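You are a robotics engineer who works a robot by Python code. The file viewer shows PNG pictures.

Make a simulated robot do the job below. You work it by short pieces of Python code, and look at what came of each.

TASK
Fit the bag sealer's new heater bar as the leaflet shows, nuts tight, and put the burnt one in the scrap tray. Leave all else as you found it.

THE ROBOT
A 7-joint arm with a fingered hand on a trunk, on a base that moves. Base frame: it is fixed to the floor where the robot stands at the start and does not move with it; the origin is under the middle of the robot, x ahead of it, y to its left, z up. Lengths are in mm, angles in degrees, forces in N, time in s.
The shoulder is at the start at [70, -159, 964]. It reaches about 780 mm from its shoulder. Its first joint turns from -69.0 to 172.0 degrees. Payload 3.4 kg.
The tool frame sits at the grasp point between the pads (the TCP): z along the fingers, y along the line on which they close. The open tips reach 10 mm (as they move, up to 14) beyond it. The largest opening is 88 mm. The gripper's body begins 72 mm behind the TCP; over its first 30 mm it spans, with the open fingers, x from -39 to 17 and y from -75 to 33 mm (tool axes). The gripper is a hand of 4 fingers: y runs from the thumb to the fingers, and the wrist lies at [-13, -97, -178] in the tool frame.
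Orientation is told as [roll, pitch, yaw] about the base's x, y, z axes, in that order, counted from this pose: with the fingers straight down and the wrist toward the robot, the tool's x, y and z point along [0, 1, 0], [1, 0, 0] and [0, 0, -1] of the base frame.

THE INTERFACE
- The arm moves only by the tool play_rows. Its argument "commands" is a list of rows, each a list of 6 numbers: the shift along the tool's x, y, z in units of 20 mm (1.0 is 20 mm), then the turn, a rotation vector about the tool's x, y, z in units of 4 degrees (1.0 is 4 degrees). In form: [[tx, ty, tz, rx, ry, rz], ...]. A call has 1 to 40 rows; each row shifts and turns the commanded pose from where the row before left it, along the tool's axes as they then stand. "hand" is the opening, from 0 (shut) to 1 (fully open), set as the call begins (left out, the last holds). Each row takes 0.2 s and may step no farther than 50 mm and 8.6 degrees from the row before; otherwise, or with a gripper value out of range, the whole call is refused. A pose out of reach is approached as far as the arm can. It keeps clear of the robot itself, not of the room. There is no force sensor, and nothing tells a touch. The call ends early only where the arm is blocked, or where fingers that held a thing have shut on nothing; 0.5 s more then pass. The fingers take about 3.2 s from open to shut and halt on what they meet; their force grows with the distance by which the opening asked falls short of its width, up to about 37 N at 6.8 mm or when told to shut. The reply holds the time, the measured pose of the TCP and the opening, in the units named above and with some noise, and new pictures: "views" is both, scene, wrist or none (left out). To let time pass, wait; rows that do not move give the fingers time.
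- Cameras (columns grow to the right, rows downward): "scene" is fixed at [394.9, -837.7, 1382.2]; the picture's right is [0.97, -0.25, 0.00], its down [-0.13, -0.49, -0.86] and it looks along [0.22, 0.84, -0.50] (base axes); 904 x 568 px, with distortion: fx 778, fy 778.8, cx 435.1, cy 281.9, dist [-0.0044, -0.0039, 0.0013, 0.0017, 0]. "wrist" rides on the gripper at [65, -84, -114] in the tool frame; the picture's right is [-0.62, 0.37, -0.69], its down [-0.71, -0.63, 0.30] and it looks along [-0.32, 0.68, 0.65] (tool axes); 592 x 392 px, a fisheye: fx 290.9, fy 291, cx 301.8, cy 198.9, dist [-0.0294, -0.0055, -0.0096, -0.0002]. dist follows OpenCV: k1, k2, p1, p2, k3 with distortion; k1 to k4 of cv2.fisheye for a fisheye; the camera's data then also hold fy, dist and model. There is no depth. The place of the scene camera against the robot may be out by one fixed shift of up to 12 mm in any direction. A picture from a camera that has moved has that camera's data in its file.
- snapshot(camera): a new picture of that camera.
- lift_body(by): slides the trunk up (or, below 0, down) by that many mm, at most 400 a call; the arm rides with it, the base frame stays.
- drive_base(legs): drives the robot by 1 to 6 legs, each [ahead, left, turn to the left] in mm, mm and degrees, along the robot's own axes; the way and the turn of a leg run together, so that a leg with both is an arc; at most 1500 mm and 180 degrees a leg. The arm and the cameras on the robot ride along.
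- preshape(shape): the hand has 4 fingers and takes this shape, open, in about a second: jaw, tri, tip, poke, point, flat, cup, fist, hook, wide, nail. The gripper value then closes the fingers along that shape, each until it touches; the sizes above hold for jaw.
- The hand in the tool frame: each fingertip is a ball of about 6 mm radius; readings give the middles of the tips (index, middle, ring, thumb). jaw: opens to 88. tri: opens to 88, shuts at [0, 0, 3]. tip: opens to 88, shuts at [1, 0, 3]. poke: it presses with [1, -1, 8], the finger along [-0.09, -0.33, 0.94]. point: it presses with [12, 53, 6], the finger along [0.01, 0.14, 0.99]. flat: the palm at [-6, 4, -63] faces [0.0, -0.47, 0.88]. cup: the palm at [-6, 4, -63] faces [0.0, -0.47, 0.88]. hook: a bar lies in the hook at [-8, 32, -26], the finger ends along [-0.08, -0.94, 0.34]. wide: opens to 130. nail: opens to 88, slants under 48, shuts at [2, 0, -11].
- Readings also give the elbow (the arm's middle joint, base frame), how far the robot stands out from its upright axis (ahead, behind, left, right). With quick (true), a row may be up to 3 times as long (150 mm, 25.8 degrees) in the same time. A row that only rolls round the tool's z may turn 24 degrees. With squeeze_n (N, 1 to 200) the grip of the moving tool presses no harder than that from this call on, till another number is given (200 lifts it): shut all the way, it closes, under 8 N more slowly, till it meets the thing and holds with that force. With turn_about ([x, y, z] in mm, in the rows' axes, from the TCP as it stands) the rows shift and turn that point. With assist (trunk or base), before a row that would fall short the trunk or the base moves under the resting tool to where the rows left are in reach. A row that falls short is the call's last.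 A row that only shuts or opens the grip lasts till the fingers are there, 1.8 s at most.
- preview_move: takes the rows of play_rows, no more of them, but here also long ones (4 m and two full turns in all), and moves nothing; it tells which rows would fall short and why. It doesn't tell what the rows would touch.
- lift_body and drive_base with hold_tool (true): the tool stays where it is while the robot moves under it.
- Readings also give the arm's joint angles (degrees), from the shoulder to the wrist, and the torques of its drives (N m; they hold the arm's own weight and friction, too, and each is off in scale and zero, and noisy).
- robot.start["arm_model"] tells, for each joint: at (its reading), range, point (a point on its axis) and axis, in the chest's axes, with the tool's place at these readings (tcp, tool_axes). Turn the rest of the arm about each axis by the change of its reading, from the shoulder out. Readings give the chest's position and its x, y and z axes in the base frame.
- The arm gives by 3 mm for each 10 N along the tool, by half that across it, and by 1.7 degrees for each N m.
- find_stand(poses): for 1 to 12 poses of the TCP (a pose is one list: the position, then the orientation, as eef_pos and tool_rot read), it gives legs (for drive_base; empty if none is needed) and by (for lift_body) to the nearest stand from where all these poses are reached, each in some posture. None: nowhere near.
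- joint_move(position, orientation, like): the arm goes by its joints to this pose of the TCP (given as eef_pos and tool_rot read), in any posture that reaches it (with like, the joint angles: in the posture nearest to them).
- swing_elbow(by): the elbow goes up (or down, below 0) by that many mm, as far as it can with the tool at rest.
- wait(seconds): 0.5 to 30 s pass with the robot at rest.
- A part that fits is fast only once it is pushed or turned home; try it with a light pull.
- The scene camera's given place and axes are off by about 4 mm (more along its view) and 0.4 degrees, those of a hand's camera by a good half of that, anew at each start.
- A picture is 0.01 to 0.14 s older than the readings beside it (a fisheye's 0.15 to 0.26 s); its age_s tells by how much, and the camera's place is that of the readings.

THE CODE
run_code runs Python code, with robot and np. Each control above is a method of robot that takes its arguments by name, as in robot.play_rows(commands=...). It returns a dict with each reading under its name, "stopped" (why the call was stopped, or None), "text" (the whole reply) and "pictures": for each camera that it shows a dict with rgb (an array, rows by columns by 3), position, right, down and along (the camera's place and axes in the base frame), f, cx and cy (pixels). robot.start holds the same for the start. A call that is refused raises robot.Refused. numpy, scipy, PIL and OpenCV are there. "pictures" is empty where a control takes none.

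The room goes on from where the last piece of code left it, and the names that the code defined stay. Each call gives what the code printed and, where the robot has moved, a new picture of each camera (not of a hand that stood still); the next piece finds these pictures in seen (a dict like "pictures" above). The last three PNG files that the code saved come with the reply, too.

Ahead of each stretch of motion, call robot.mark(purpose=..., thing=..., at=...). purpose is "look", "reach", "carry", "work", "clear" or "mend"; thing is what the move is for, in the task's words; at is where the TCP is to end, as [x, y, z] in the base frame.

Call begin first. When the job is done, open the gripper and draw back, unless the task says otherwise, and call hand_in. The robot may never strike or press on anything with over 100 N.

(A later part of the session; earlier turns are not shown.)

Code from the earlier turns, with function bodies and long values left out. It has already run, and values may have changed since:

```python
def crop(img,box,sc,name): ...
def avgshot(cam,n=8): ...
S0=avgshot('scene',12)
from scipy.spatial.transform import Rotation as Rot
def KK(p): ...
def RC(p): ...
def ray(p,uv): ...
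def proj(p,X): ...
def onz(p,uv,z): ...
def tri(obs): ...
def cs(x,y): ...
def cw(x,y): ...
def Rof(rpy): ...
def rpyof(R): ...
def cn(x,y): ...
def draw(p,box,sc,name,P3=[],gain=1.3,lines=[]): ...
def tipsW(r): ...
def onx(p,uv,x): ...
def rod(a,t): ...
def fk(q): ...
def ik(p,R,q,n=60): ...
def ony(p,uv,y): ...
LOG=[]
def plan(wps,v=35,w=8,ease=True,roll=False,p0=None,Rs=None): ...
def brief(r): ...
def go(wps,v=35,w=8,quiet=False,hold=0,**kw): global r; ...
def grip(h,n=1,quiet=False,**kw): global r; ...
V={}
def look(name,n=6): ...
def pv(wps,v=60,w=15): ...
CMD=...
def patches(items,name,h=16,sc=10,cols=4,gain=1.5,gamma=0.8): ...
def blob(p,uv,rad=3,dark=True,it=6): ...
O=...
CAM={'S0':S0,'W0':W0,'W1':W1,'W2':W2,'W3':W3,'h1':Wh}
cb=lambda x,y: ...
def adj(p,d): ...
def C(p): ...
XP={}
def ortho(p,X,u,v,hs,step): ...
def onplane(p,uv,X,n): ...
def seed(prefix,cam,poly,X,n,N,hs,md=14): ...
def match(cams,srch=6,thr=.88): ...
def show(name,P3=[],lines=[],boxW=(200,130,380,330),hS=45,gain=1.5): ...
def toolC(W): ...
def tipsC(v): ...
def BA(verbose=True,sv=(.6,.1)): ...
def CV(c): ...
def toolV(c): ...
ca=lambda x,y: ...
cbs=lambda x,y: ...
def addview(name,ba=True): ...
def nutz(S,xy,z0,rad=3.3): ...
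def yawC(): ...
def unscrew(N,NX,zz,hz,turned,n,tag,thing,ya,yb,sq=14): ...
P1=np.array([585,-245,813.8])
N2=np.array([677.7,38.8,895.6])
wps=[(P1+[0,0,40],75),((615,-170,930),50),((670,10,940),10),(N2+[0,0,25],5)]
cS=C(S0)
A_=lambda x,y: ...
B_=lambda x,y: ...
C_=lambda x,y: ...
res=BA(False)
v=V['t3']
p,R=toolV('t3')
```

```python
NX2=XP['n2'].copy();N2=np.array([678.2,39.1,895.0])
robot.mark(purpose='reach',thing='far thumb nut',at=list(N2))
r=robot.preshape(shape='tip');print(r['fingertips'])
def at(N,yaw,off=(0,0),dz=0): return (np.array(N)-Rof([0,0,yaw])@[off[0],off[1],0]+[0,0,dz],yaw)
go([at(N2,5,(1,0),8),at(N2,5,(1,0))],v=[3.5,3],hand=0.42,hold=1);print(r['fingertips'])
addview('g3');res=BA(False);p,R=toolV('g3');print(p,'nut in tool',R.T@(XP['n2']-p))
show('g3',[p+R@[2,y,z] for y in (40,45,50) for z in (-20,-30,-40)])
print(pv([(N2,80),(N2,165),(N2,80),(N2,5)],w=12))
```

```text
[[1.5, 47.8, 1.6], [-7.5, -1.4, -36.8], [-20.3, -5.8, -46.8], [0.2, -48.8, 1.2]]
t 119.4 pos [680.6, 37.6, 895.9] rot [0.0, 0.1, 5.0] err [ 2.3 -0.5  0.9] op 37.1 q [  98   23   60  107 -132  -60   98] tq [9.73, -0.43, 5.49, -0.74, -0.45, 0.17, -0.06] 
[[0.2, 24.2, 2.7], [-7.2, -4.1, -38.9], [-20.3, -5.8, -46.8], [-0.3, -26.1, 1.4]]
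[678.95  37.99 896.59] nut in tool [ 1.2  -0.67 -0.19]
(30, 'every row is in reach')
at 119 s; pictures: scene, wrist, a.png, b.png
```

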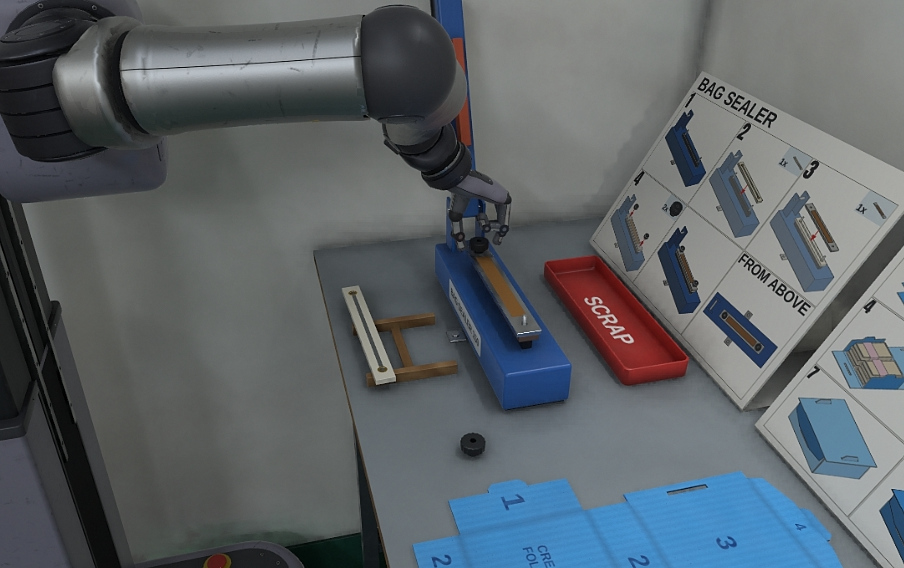

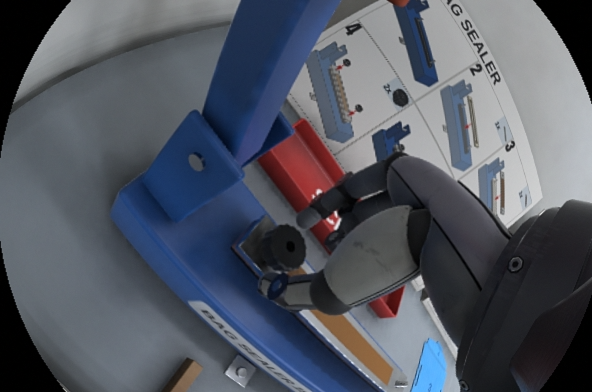

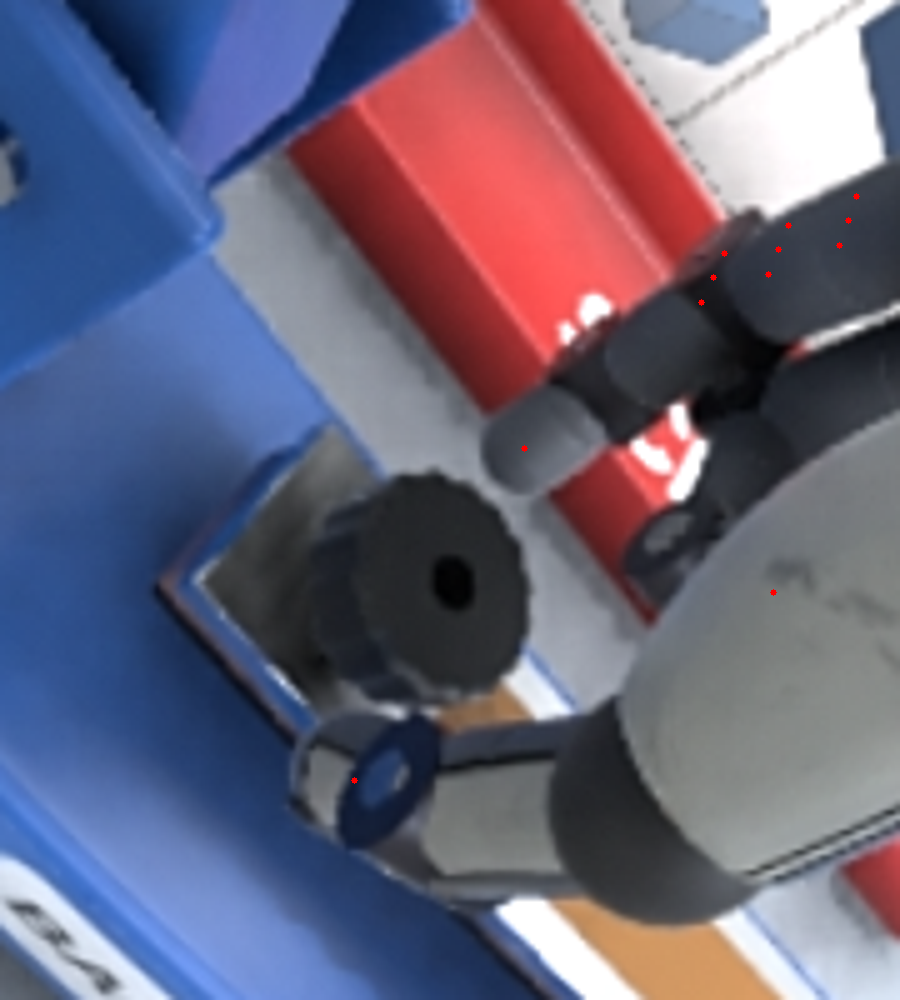

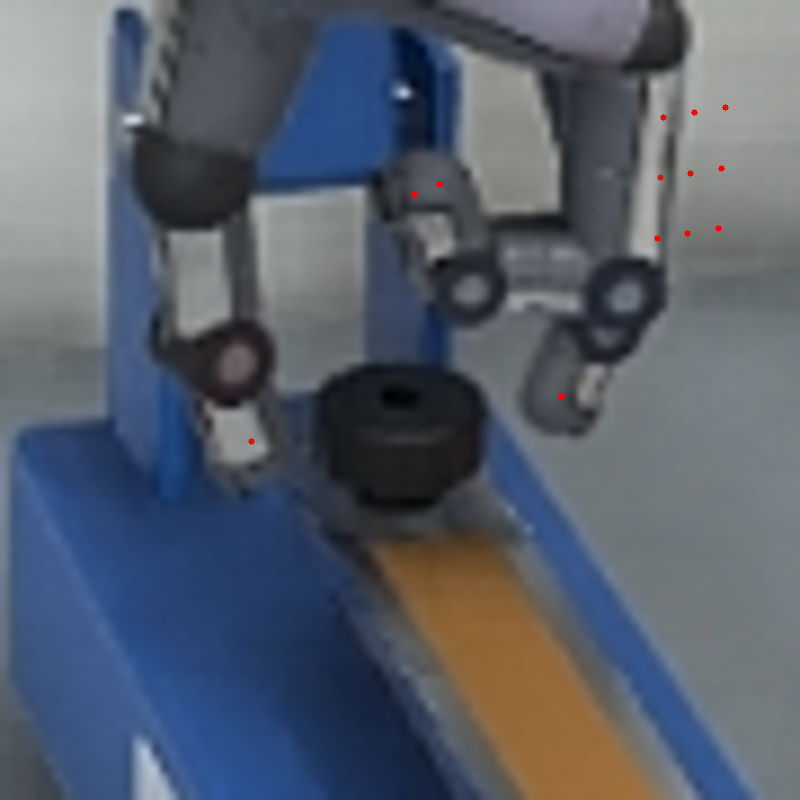

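```python
N2=np.array([678.0,38.9,894.0])
robot.mark(purpose='work',thing='unscrew the far thumb nut',at=list(N2))
go([(N2,5)],hand=0,squeeze_n=22,hold=3);print(r['fingertips']);look('g4',4)
go([(N2+[0,0,.6],85),(N2+[0,0,1.2],165)],w=8);print(r['fingertips']);turned2=160
look('ub160',4)
z2=nutz(S0,NX2,NX2[2],3)[2];hz2=nutz(V['ub160']['S'],NX2,z2+.4,3)[2]-z2;print(z2,hz2)
u=proj(C(S0),NX2-[0,0,5])[0]
patches([(c,V[c]['S'],u) for c in ['g4','ub160']]+[(c,V[c]['W'],(293,250)) for c in ['g4','ub160']],'a.png',h=45,sc=5,gain=1.8,cols=2)
```

```text
t 120.8 pos [680.0, 38.1, 895.3] rot [0.0, 0.1, 5.0] err [ 2.  -0.8  1.3] op 20.0 q [  98   23   60  107 -133  -60   98] tq [10.22, 0.16, 5.6, -0.25, -0.23, 0.1, -0.12] 
[[0.2, 15.7, 3.4], [-8.1, -3.1, -42.9], [-21.5, -6.8, -49.0], [-0.3, -16.5, 1.2]]
t 125.5 pos [678.3, 40.6, 895.0] rot [-0.2, -0.4, 165.2] err [ 0.3  1.7 -0.2] op 17.6 q [  83   -1   75   35  -53 -100 -131] tq [12.78, 0.12, 3.47, -0.91, 0.19, -1.14, -0.01] 
[[0.2, 15.7, 3.4], [-6.4, -0.5, -49.7], [-20.5, -2.5, -55.1], [2.3, -16.4, 2.2]]
897.0965522112866 0.5785299879280501
at 125 s; pictures: scene, wrist, a.png
```

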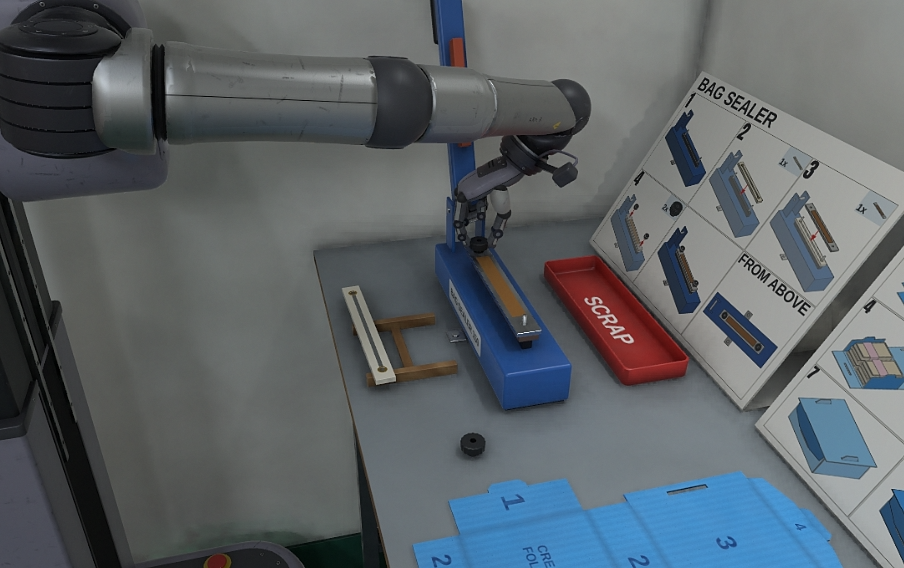

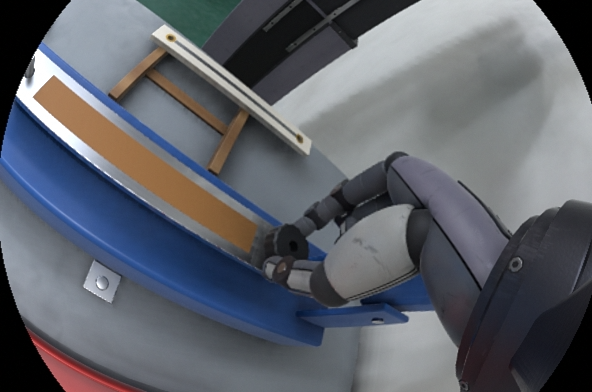

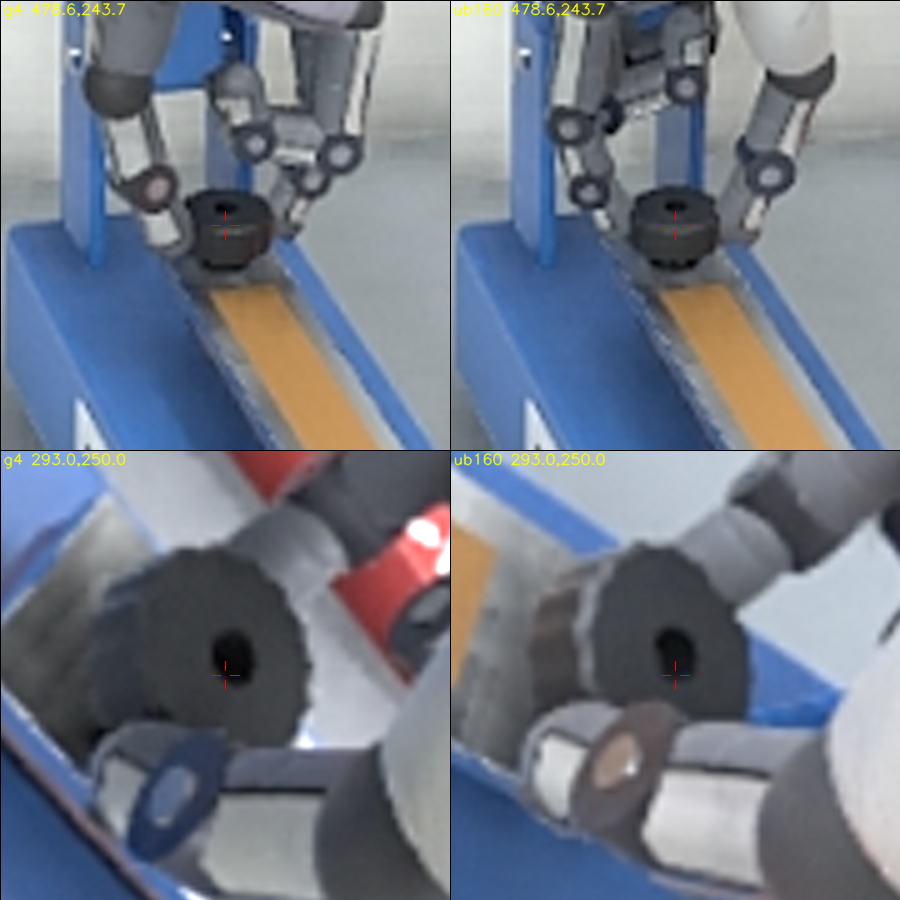

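```python
hz2=.44
def unscrew2(n):
    global hz2,turned2
    for k in range(n):
        robot.mark(purpose='work',thing='unscrew the far thumb nut',at=list(N2+[0,0,hz2]))
        back=[(N2+[0,0,hz2+.6],85),(N2+[0,0,hz2],0)]
        t=pv(back+[(N2+[0,0,hz2],85),(N2+[0,0,hz2],165)],w=15)
        if 'every row' not in t[1]: print(t);break
        grip(0.41,quiet=True)
        go(back,w=15)
        if r['stopped']: break
        grip(0,squeeze_n=12,quiet=True)
        pull=3.5 if turned2+165>1350 else 1
        go([(N2+[0,0,hz2+.4*pull],85),(N2+[0,0,hz2+pull],165)],w=12.5);turned2+=165
        nm='ub%d'%turned2;look(nm,4);h=nutz(V[nm]['S'],NX2,z2+hz2+1,3)[2]-z2;print('turned',turned2,'rise',round(h,2),r['fingertips'][0],r['fingertips'][3])
        if h-turned2/360>1.0 or h-turned2/360<-.6 or r['stopped']: break
        hz2=turned2/360
    cs_=[c for c in V if c.startswith('ub')][-4:]
    u=proj(C(S0),NX2-[0,0,5])[0]
    patches([(c,V[c]['S'],u) for c in cs_]+[(c,V[c]['W'],(293,250)) for c in cs_],'a.png',h=32,sc=5,gain=2,cols=len(cs_))
unscrew2(4)
```

```text
t 130.5 pos [679.0, 38.7, 897.2] rot [0.2, 0.0, -0.2] err [ 1.  -0.2  2.8] op 35.5 q [  98   21   60  106 -132  -64  103] tq [9.75, -0.45, 6.04, -0.8, -0.32, -0.02, -0.07] 
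t 135.8 pos [678.5, 39.2, 897.2] rot [-0.2, -0.4, 164.7] err [0.5 0.3 1.8] op 19.7 q [  83   -1   74   35  -53 -100 -131] tq [13.35, -0.24, 3.6, -1.36, 0.07, -0.46, -0.11] 
turned 325 rise 0.95 [0.9, 15.0, 3.4] [1.1, -16.8, 1.6]
t 140.7 pos [677.5, 39.0, 898.0] rot [0.1, 0.1, -0.1] err [-0.5  0.1  3.1] op 33.0 q [  99   21   59  106 -131  -63  103] tq [10.66, -0.48, 5.55, -0.28, -0.44, -0.01, -0.04] 
t 146.0 pos [678.3, 39.4, 897.9] rot [0.1, -0.2, 165.1] err [0.3 0.5 2. ] op 15.7 q [  83    0   74   36  -53 -100 -130] tq [12.76, 0.96, 2.73, -1.68, -0.41, -0.7, -0.07] 
turned 490 rise 1.45 [1.7, 14.0, 4.1] [2.0, -17.6, 3.1]
t 151.0 pos [677.8, 38.6, 898.6] rot [0.1, 0.1, -0.1] err [-0.2 -0.3  3.2] op 35.7 q [  99   21   60  106 -131  -63  103] tq [9.63, -0.24, 5.53, -0.8, -0.35, 0.03, -0.04] 
t 156.4 pos [677.5, 38.6, 899.0] rot [0.1, -0.2, 165.0] err [-0.5 -0.3  2.6] op 20.0 q [  83    0   74   36  -52 -100 -130] tq [13.35, -0.07, 3.75, -0.46, 0.45, -0.41, -0.05] 
turned 655 rise 1.9 [-0.5, 16.1, 3.7] [1.1, -17.1, 2.7]
t 161.9 pos [677.9, 39.3, 899.5] rot [0.3, 0.2, -0.1] err [-0.1  0.4  3.7] op 35.2 q [123  -2  31 106  58  37 -53] tq [9.49, 1.43, 3.26, -2.72, -0.16, 0.43, -0.06] 
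t 167.1 pos [679.7, 37.6, 898.3] rot [0.1, -0.3, 164.7] err [ 1.7 -1.3  1.5] op 20.0 q [  94   -7   36   36  -15  -93 -140] tq [13.25, -1.02, 3.48, -3.98, 0.63, -0.2, -0.2] 
turned 820 rise 2.2 [-0.5, 15.3, 2.8] [0.4, -16.3, 3.0]
at 167 s; pictures: scene, wrist, a.png
```

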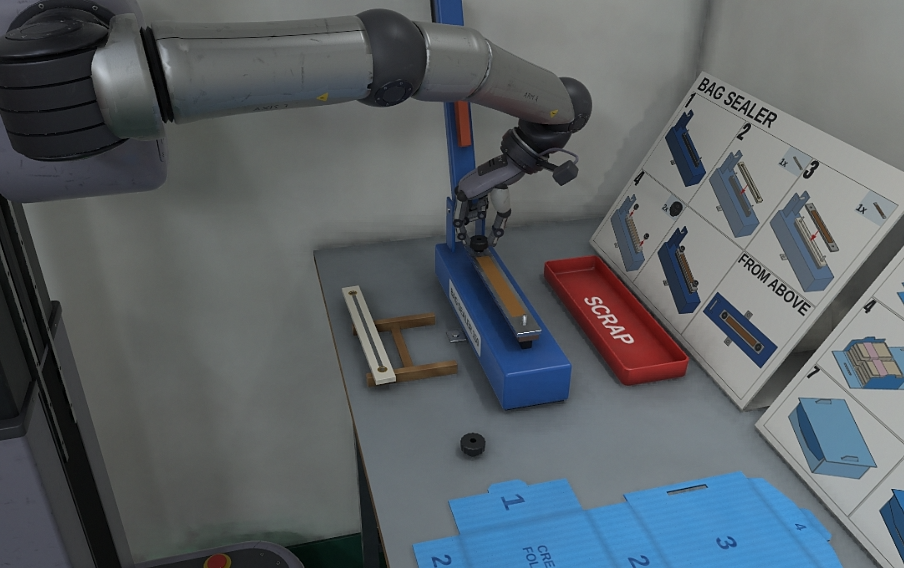

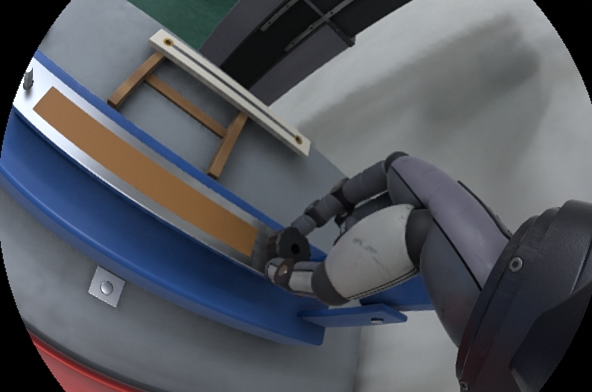

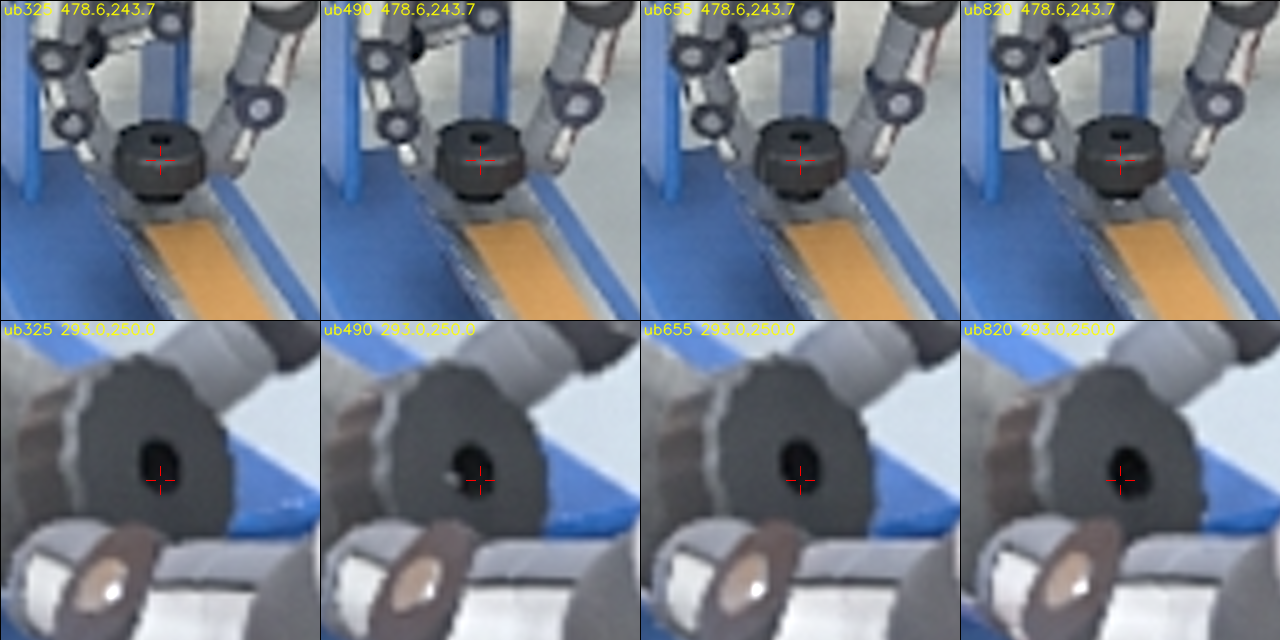

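```python
print(r['chest position'],r['trunk travel left (down, up)'])
print(robot.preview_move(commands=[[0]*6])['text'],CMD['p']+np.array(r['fingertips'])@CMD['R'].T)
CMD['p'][2]+=2.2
unscrew2(5)
```

```text
[182.4, 11.5, 1187.9] [-811.0, 29.0]
every row is in reach
fingertips at the last pose, as now bent (base frame): [[663.0, 43.0, 897.0], [682.0, 45.0, 949.0], [687.0, 59.0, 955.0], [694.0, 35.0, 898.0]] [[663.35  43.34 894.02]
 [681.97  45.6  946.22]
 [686.72  59.86 952.32]
 [693.64  34.29 893.82]]
t 171.4 pos [679.3, 38.2, 897.9] rot [-0.1, 0.2, -0.1] err [ 1.3 -0.7  1.6] op 35.2 q [123  -3  31 106  60  36 -53] tq [10.09, 1.41, 2.77, -2.66, -0.16, 0.37, -0.14] 
t 176.7 pos [678.2, 39.7, 898.4] rot [0.1, -0.1, 165.0] err [0.2 0.8 1.1] op 18.0 q [  93   -7   38   35  -16  -93 -140] tq [13.41, -0.6, 3.68, -4.1, 0.55, -0.1, -0.11] 
turned 985 rise 2.86 [-0.2, 14.6, 3.9] [0.9, -16.7, 3.0]
t 181.2 pos [679.5, 37.5, 898.4] rot [0.3, 0.1, -0.1] err [ 1.5 -1.4  1.7] op 34.6 q [124  -5  29 106  59  34 -50] tq [9.32, 1.52, 2.7, -2.88, -0.09, 0.41, -0.11] 
t 186.1 pos [678.7, 38.4, 897.6] rot [0.1, -0.4, 164.7] err [ 0.7 -0.5 -0.1] op 18.3 q [  93   -7   39   36  -18  -93 -139] tq [13.64, 0.56, 2.46, -4.15, -0.02, -0.46, -0.12] 
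turned 1150 rise 3.22 [0.6, 14.7, 3.7] [0.7, -16.6, 2.2]
t 190.7 pos [678.8, 38.4, 898.7] rot [-0.1, 0.0, -0.2] err [ 0.8 -0.5  1.5] op 37.6 q [125  -8  27 106  59  33 -48] tq [9.08, 2.68, 2.43, -2.4, -0.23, 0.33, -0.05] 
t 195.9 pos [678.8, 39.0, 898.9] rot [-0.1, -0.2, 164.9] err [0.8 0.1 0.7] op 21.3 q [  92   -6   41   36  -20  -93 -139] tq [13.64, -0.19, 2.95, -3.78, 0.24, -0.47, -0.11] 
turned 1315 rise 3.66 [0.7, 15.8, 2.9] [1.6, -15.5, 1.6]
t 200.3 pos [678.7, 39.3, 900.8] rot [0.3, 0.0, -0.2] err [0.7 0.4 3.1] op 35.3 q [127 -10  26 107  58  30 -45] tq [9.12, 2.16, 1.97, -2.95, -0.11, 0.49, -0.07] 
t 205.5 pos [679.8, 37.9, 901.7] rot [-0.2, -0.4, 164.7] err [ 1.8 -1.   0.5] op 21.4 q [  92   -6   43   36  -22  -94 -138] tq [14.74, -0.77, 4.02, -3.69, 0.73, -0.66, -0.16] 
turned 1480 rise 4.09 [2.1, 16.2, 2.9] [-0.2, -15.0, 1.9]
t 210.1 pos [679.5, 38.3, 899.6] rot [0.3, 0.0, -0.3] err [ 1.5 -0.6  1.5] op 35.5 q [128 -12  24 106  58  29 -43] tq [9.39, 2.19, 1.73, -2.71, -0.14, 0.46, -0.15] 
t 215.4 pos [678.5, 38.9, 902.8] rot [-0.2, -0.2, 165.0] err [0.5 0.  1.2] op 16.4 q [  92   -5   44   37  -23  -94 -138] tq [12.21, -0.15, 2.83, -3.14, 0.17, -0.29, -0.08] 
turned 1645 rise 6.72 [0.7, 15.3, 4.2] [2.5, -17.0, 2.4]
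at 215 s; pictures: scene, wrist, a.png
```

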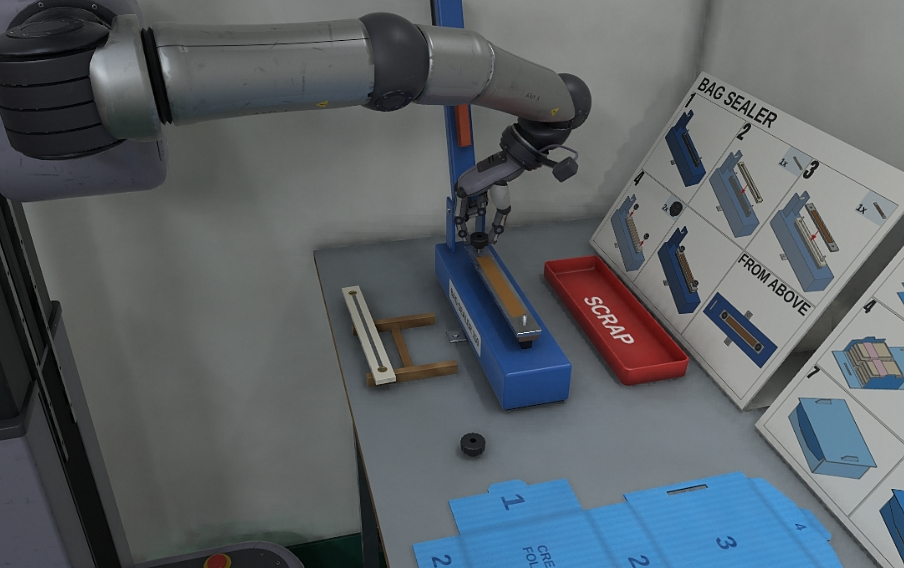

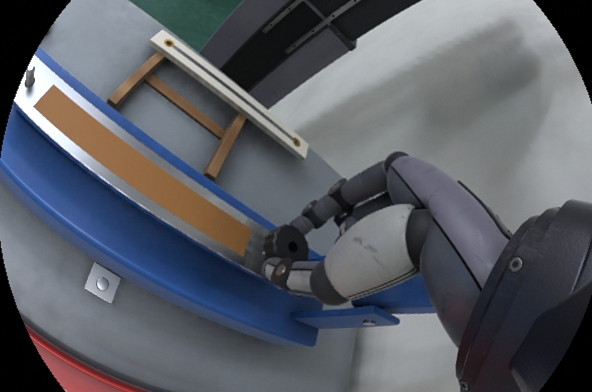

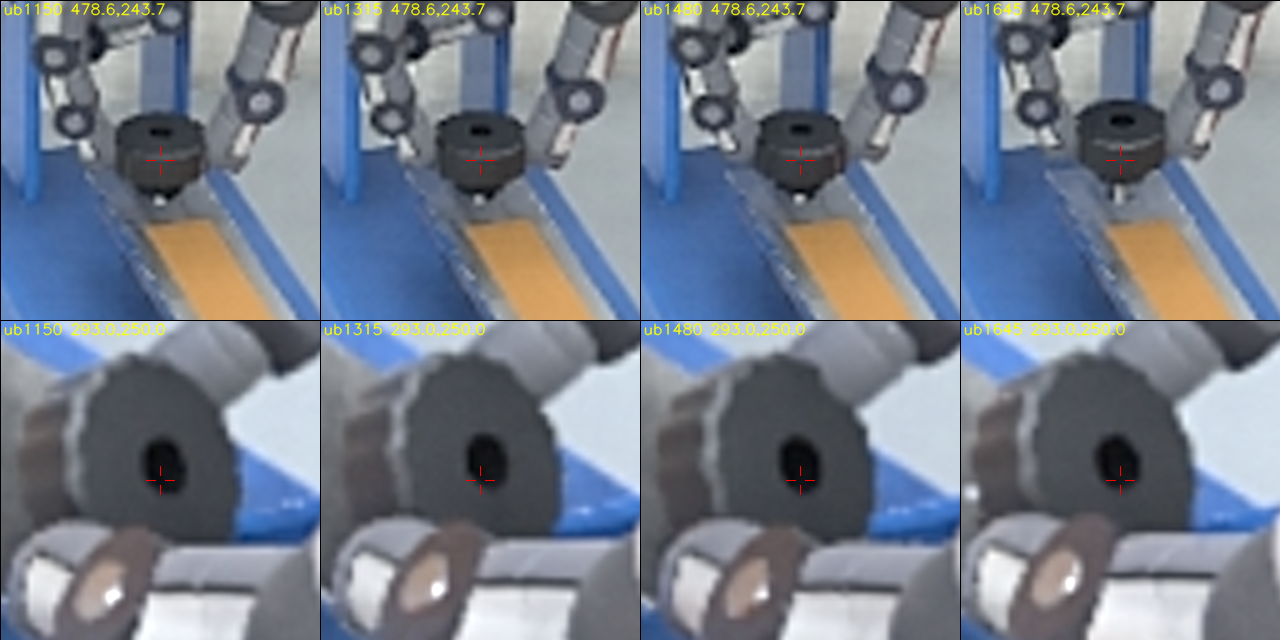

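```python
def sync(n=8):
    rg=np.random.default_rng(len(LOG));A=[];B=[];tips=np.array(r['fingertips'])
    for i in range(n):
        d=rg.uniform(-1,1,3)*(150 if i%2==0 else 0) if i%2==0 else -d+rg.uniform(-1,1,3)
        q=robot.preview_move(commands=[[*(d/20),0,0,0]])['fingertips at the last pose, as now bent (base frame)']
        A+=list(tips+d);B+=q
    A=np.array(A);B=np.array(B);Rr=Rot.align_vectors(B-B.mean(0),A-A.mean(0))[0].as_matrix()
    dr=np.degrees(Rot.from_matrix(Rr@CMD['R'].T).as_rotvec())
    if np.linalg.norm(dr)>.15: CMD['R']=Rr
    p=B.mean(0)-CMD['R']@A.mean(0);print('sync',p-CMD['p'],dr);CMD['p']=p
sync()
P2=np.array([535,-215,815.2])
wps=[(CMD['p']+[0,0,16],165),((660,-20,928),140),((590,-150,905),95),(P2+[0,0,45],70),(P2+[0,0,8],70)]
print(pv(wps))
robot.mark(purpose='carry',thing='far thumb nut, to the table',at=list(P2))
go(wps,v=[6,25,32,25,12],w=8);print(r['fingertips'])
addview('p2');res=BA(False)
show('p2',[[535,-215,802]])
print('nut1 on table',nutz(V['h2']['S'],P1,816),[(c,toolC(V[c]['W'])[0]) for c in ['p1','p1b','p1c']])
```

```text
sync [ 0.44 -0.05  1.74] [-0.04  0.   -0.08]
(9, 'every row is in reach')
t 220.8 pos [534.5, -214.8, 824.5] rot [0.0, 0.1, 69.9] err [-0.5  0.2  1.3] op 17.1 q [127  66   4 114 -23 -18 -98] tq [4.98, -5.28, 4.45, 0.27, 0.17, 0.08, -0.06] 
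[[0.7, 15.3, 4.2], [-6.8, -2.3, -49.1], [-21.7, -4.0, -54.6], [2.2, -16.5, 1.9]]
nut1 on table [ 585.39 -245.    816.21] [('p1', array([ 584.1 , -244.86,  823.25])), ('p1b', array([ 584.98, -243.65,  815.36])), ('p1c', array([ 585.28, -246.58,  815.3 ]))]
at 221 s; pictures: scene, wrist, a.png, b.png
```

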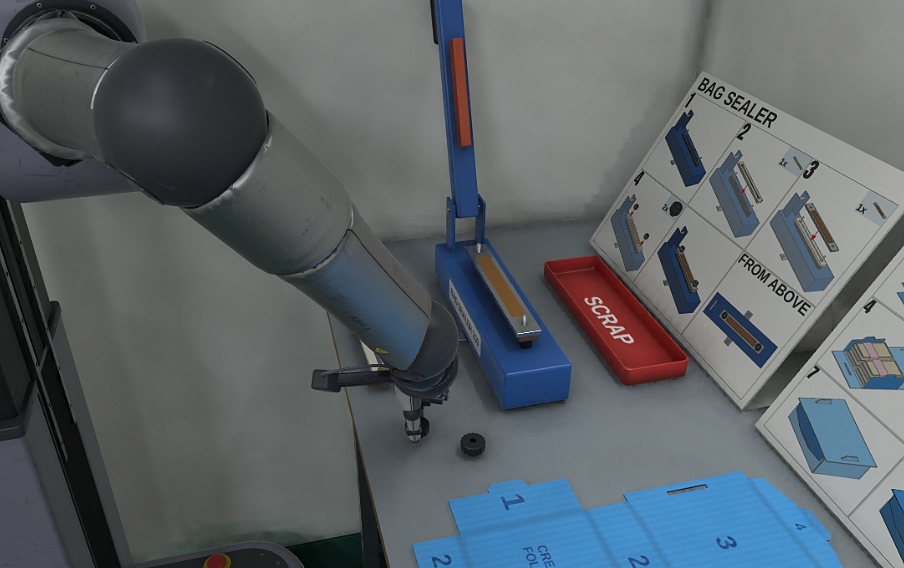

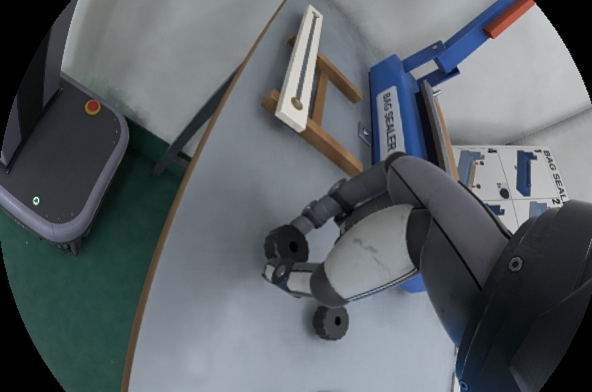

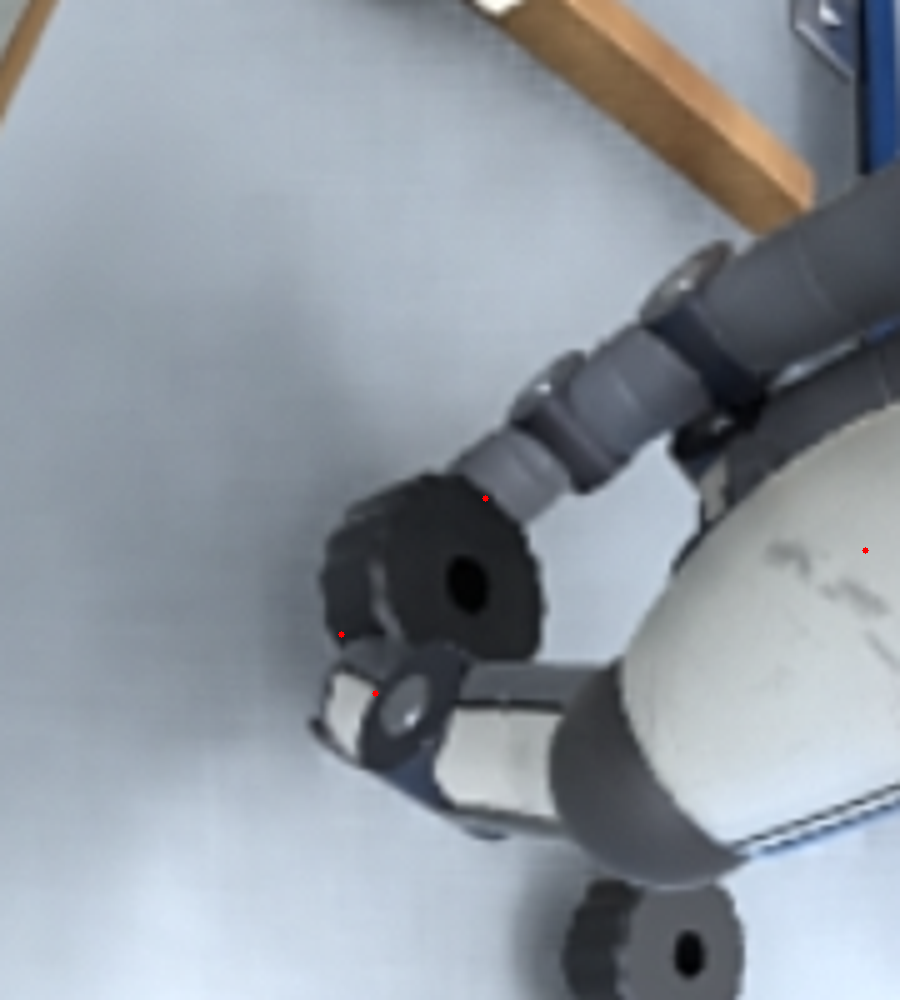

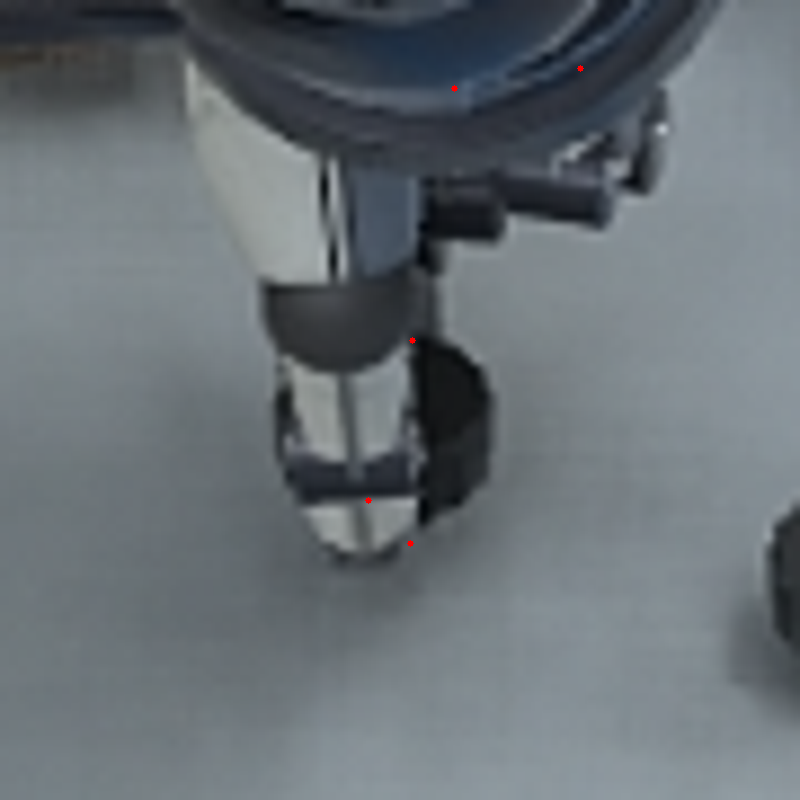

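```python
P2=np.array([535,-215,814.6])
robot.mark(purpose='carry',thing='far thumb nut, to the table',at=list(P2))
go([(P2,70)],v=3)
robot.mark(purpose='clear',thing='far thumb nut',at=list(P2))
grip(0.46);look('p2c',4);sync()
def seg(a,b,n=12): return np.linspace(np.array(a,float),np.array(b,float),n)
def rect(cx,cy,z,w,l,yaw=0,n=14):
    c=np.array([[-w/2,-l/2,0],[w/2,-l/2,0],[w/2,l/2,0],[-w/2,l/2,0],[-w/2,-l/2,0]])@Rot.from_euler('z',yaw,degrees=True).as_matrix().T+[cx,cy,z]
    return np.vstack([seg(c[i],c[i+1],n) for i in range(4)])
def circ(c,rad,R=np.eye(3)):
    a=np.linspace(0,2*np.pi,40);return np.array(c)+np.c_[rad*np.cos(a),rad*np.sin(a),0*a]@R.T
MID=(XP['n1']+XP['n2'])/2;YS=np.degrees(np.arctan2(-(XP['n2']-XP['n1'])[0],(XP['n2']-XP['n1'])[1]));print(XP['n1'],XP['n2'],MID,YS,[XP['tape%d'%i] for i in (1,2,3,4)])
L=[rect(MID[0],MID[1],883.3,30,216,YS)]+[circ([*XP[n][:2],z],3) for n in ('n1','n2') for z in (883.3,894)]
Sx=C(V['p2']['S'])
its=[('S',Sx,proj(Sx,XP['n1']-[0,10,18])[0],L),('S',Sx,proj(Sx,XP['n2']-[0,0,14])[0],L)]
patches(its,'a.png',h=24,sc=12,cols=2)
its=[(c,CV(c),proj(CV(c),X)[0],L) for c,X in [('t1',XP['n1']-[8,10,16]),('g3',XP['n2']-[5,-10,14]),('h1',XP['n1']-[5,10,14]),('g3',XP['n1']-[0,-10,14]),('p2',XP['n2']-[0,20,14]),('t3',XP['n1']-[0,15,14])]]
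patches(its,'b.png',h=32,sc=7,cols=3)
```

```text
t 221.8 pos [534.8, -213.4, 815.5] rot [0.0, 0.1, 70.0] err [-0.2  1.6  0.9] op 17.1 q [123  66   7 113 -23 -17 -99] tq [5.27, -3.87, 4.56, -0.22, 0.12, 0.1, -0.12] 
t 223.1 pos [534.9, -213.5, 815.4] rot [0.0, 0.1, 69.9] err [-0.1  1.5  0.8] op 40.9 q [123  66   7 113 -23 -17 -99] tq [5.52, -4.66, 4.16, 0.2, 0.09, 0.05, -0.09] 
   tips [[-0.6, 26.3, 3.1], [-6.6, -2.5, -41.0], [-21.0, -5.8, -46.7], [0.9, -27.1, 1.5]]
sync [-0.67  0.29  0.36] [ 0.06  0.04 -0.1 ]
[ 676.41 -140.62  897.25] [678.14  39.13 896.89] [677.28 -50.75 897.07] -0.5512297738664781 [array([669.13,  23.99, 881.05]), array([686.13,  22.39, 881.76]), array([ 667.05, -124.55,  883.14]), array([ 684.02, -123.99,  883.26])]
at 223 s; pictures: scene, wrist, a.png, b.png
```

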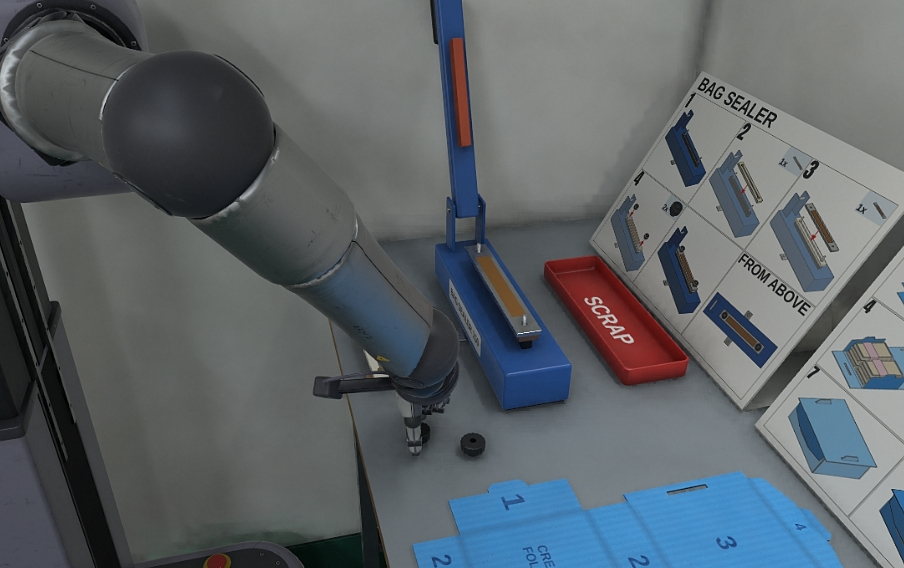

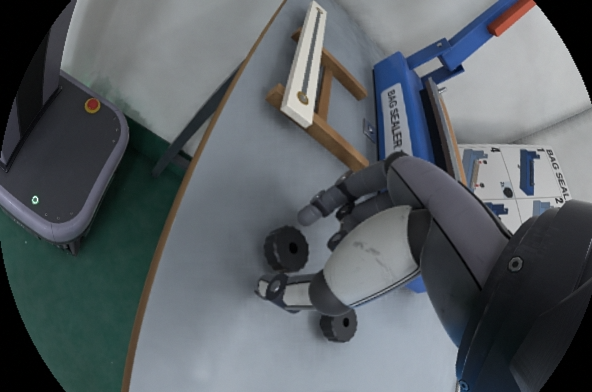

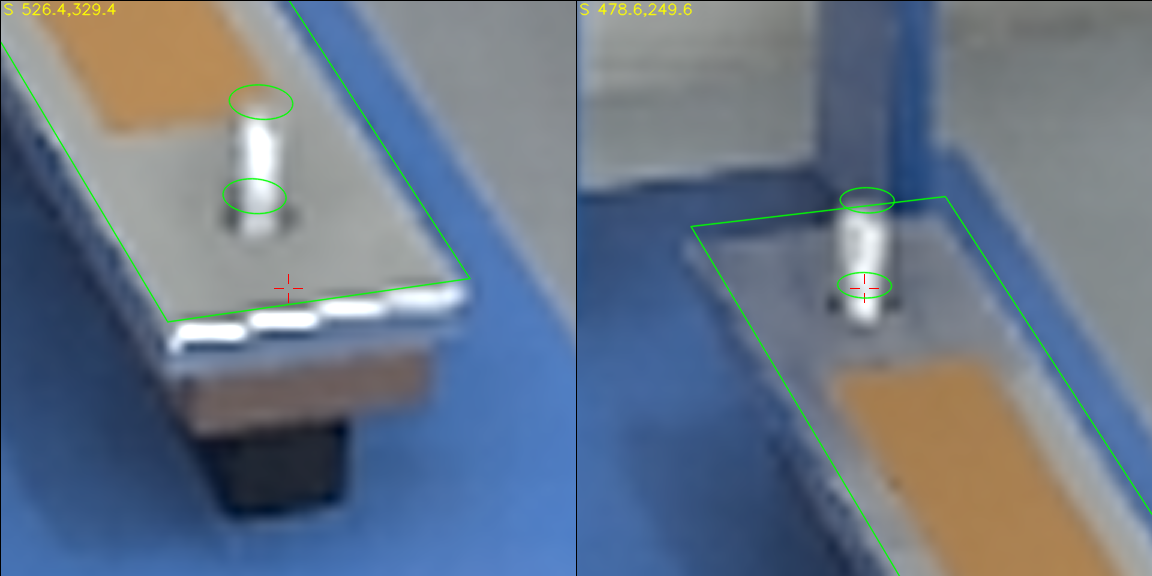

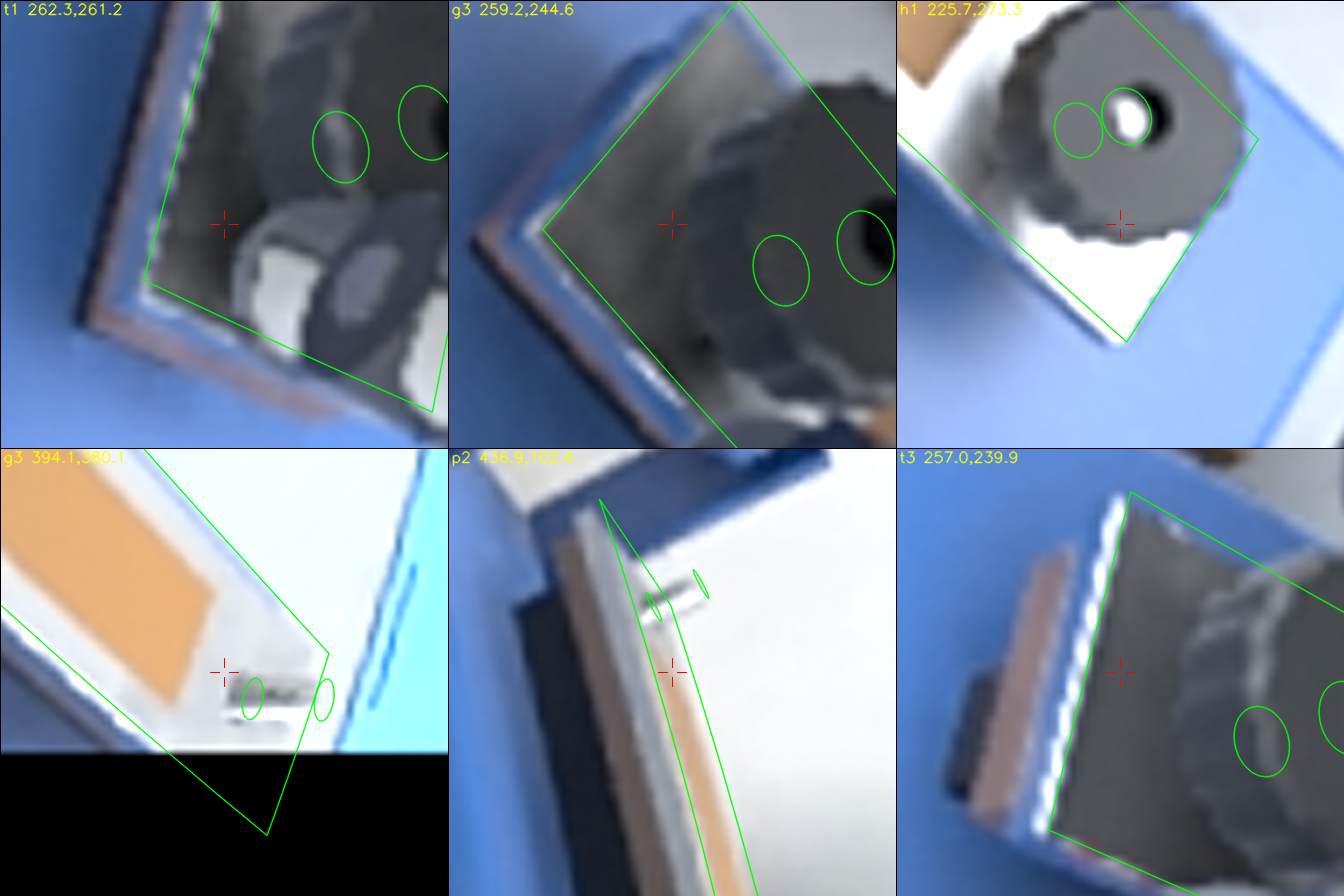

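```python
def ring(p,X,rad=6.5,it=4,R=np.eye(3)):
    # centre of the brass eyelet, found in a top view at the height of X
    X=np.array(X,float)
    for _ in range(it):
        T,_u=ortho(p,X,R[:,0],R[:,1],(9,9),.25);yy,xx=np.mgrid[:73,:73]*.25-9;rr=np.hypot(xx,yy)
        b=T[...,2];hi=np.percentile(b[(rr>6)&(rr<8)],70)
        w=np.clip((hi-b)/(hi*.45)-.25,0,.6)*(rr<rad)*((np.abs(xx)>2.2)|(rr<3))
        X+=R[:,0]*(w*xx).sum()/w.sum()+R[:,1]*(w*yy).sum()/w.sum()
    return proj(p,X)[0]
for c in ['ub820','ub1645']: CAM[c]=V[c]['W']
h1_=XP['newhole'].copy();h2_=onz(C(S0),cs(130,411),h1_[2]);XP['newhole2']=h2_
for it in range(2):
    for c in ['S0','W0','W1','h1','t1','p1','p2','ub820','ub1645','t3']: O[('newhole',c)]=ring(CV(c),XP['newhole'])
    for c in ['S0','t1','ub820','ub1645']: O[('newhole2',c)]=ring(CV(c),XP['newhole2'])
    res=BA(False)
print(XP['newhole'],XP['newhole2'],XP['n1'],XP['n2'],{k:round(float(v),2) for k,v in res.items() if k[0][:7]=='newhole'})
patches([(k[0][3:]+k[1],CAM[k[1]],u) for k,u in O.items() if k[0][:7]=='newhole'],'c.png',h=12,sc=10,gain=1.1,cols=5)
MID=(XP['n1']+XP['n2'])/2
L=[rect(MID[0],MID[1],z,w,l,YS) for z,w,l in [(881,30,216),(877,30,216),(871,24,214),(854,12,200)]]+[circ([*XP[n][:2],z],rr) for n in ('n1','n2') for z,rr in ((881,4),(893,2.5))]
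Sx=C(V['p2']['S'])
patches([('S',Sx,proj(Sx,XP['n1']-[0,10,20])[0],L),('p2',CV('p2'),proj(CV('p2'),XP['n2']-[10,20,24])[0],L),('p1',CV('p1'),proj(CV('p1'),XP['n2']-[10,20,24])[0],L),('t3',CV('t3'),proj(CV('t3'),XP['n1']-[0,15,24])[0],L)],'a.png',h=24,sc=11,cols=2)
NB=(XP['newhole']+XP['newhole2'])/2;d=XP['newhole2']-XP['newhole'];YB=np.degrees(np.arctan2(-d[0],d[1]));print(NB,YB,np.linalg.norm(d))
L=[rect(NB[0],NB[1],z,24,214,YB) for z in (NB[2],NB[2]-6)]
draw(CV('t1'),(30,0,230,200),5,'b.png',lines=L,gain=1.2)
```

```text
[ 516.35 -107.55  821.98] [510.34  71.09 822.45] [ 676.82 -140.8   897.09] [678.63  38.76 896.79] {('newhole', 'S0'): 0.11, ('newhole2', 'S0'): 0.09, ('newhole', 'h1'): 0.76, ('newhole', 'W1'): 0.28, ('newhole', 'W0'): 0.05, ('newhole', 't1'): 0.18, ('newhole2', 't1'): 0.07, ('newhole', 't3'): 0.24, ('newhole', 'p1'): 0.84, ('newhole', 'p2'): 0.47, ('newhole', 'ub820'): 1.78, ('newhole2', 'ub820'): 0.3, ('newhole', 'ub1645'): 0.16, ('newhole2', 'ub1645'): 0.19}
[513.35 -18.23 822.21] 1.9251692919570162 178.74001846014244
at 223 s; pictures: c.png, a.png, b.png
```

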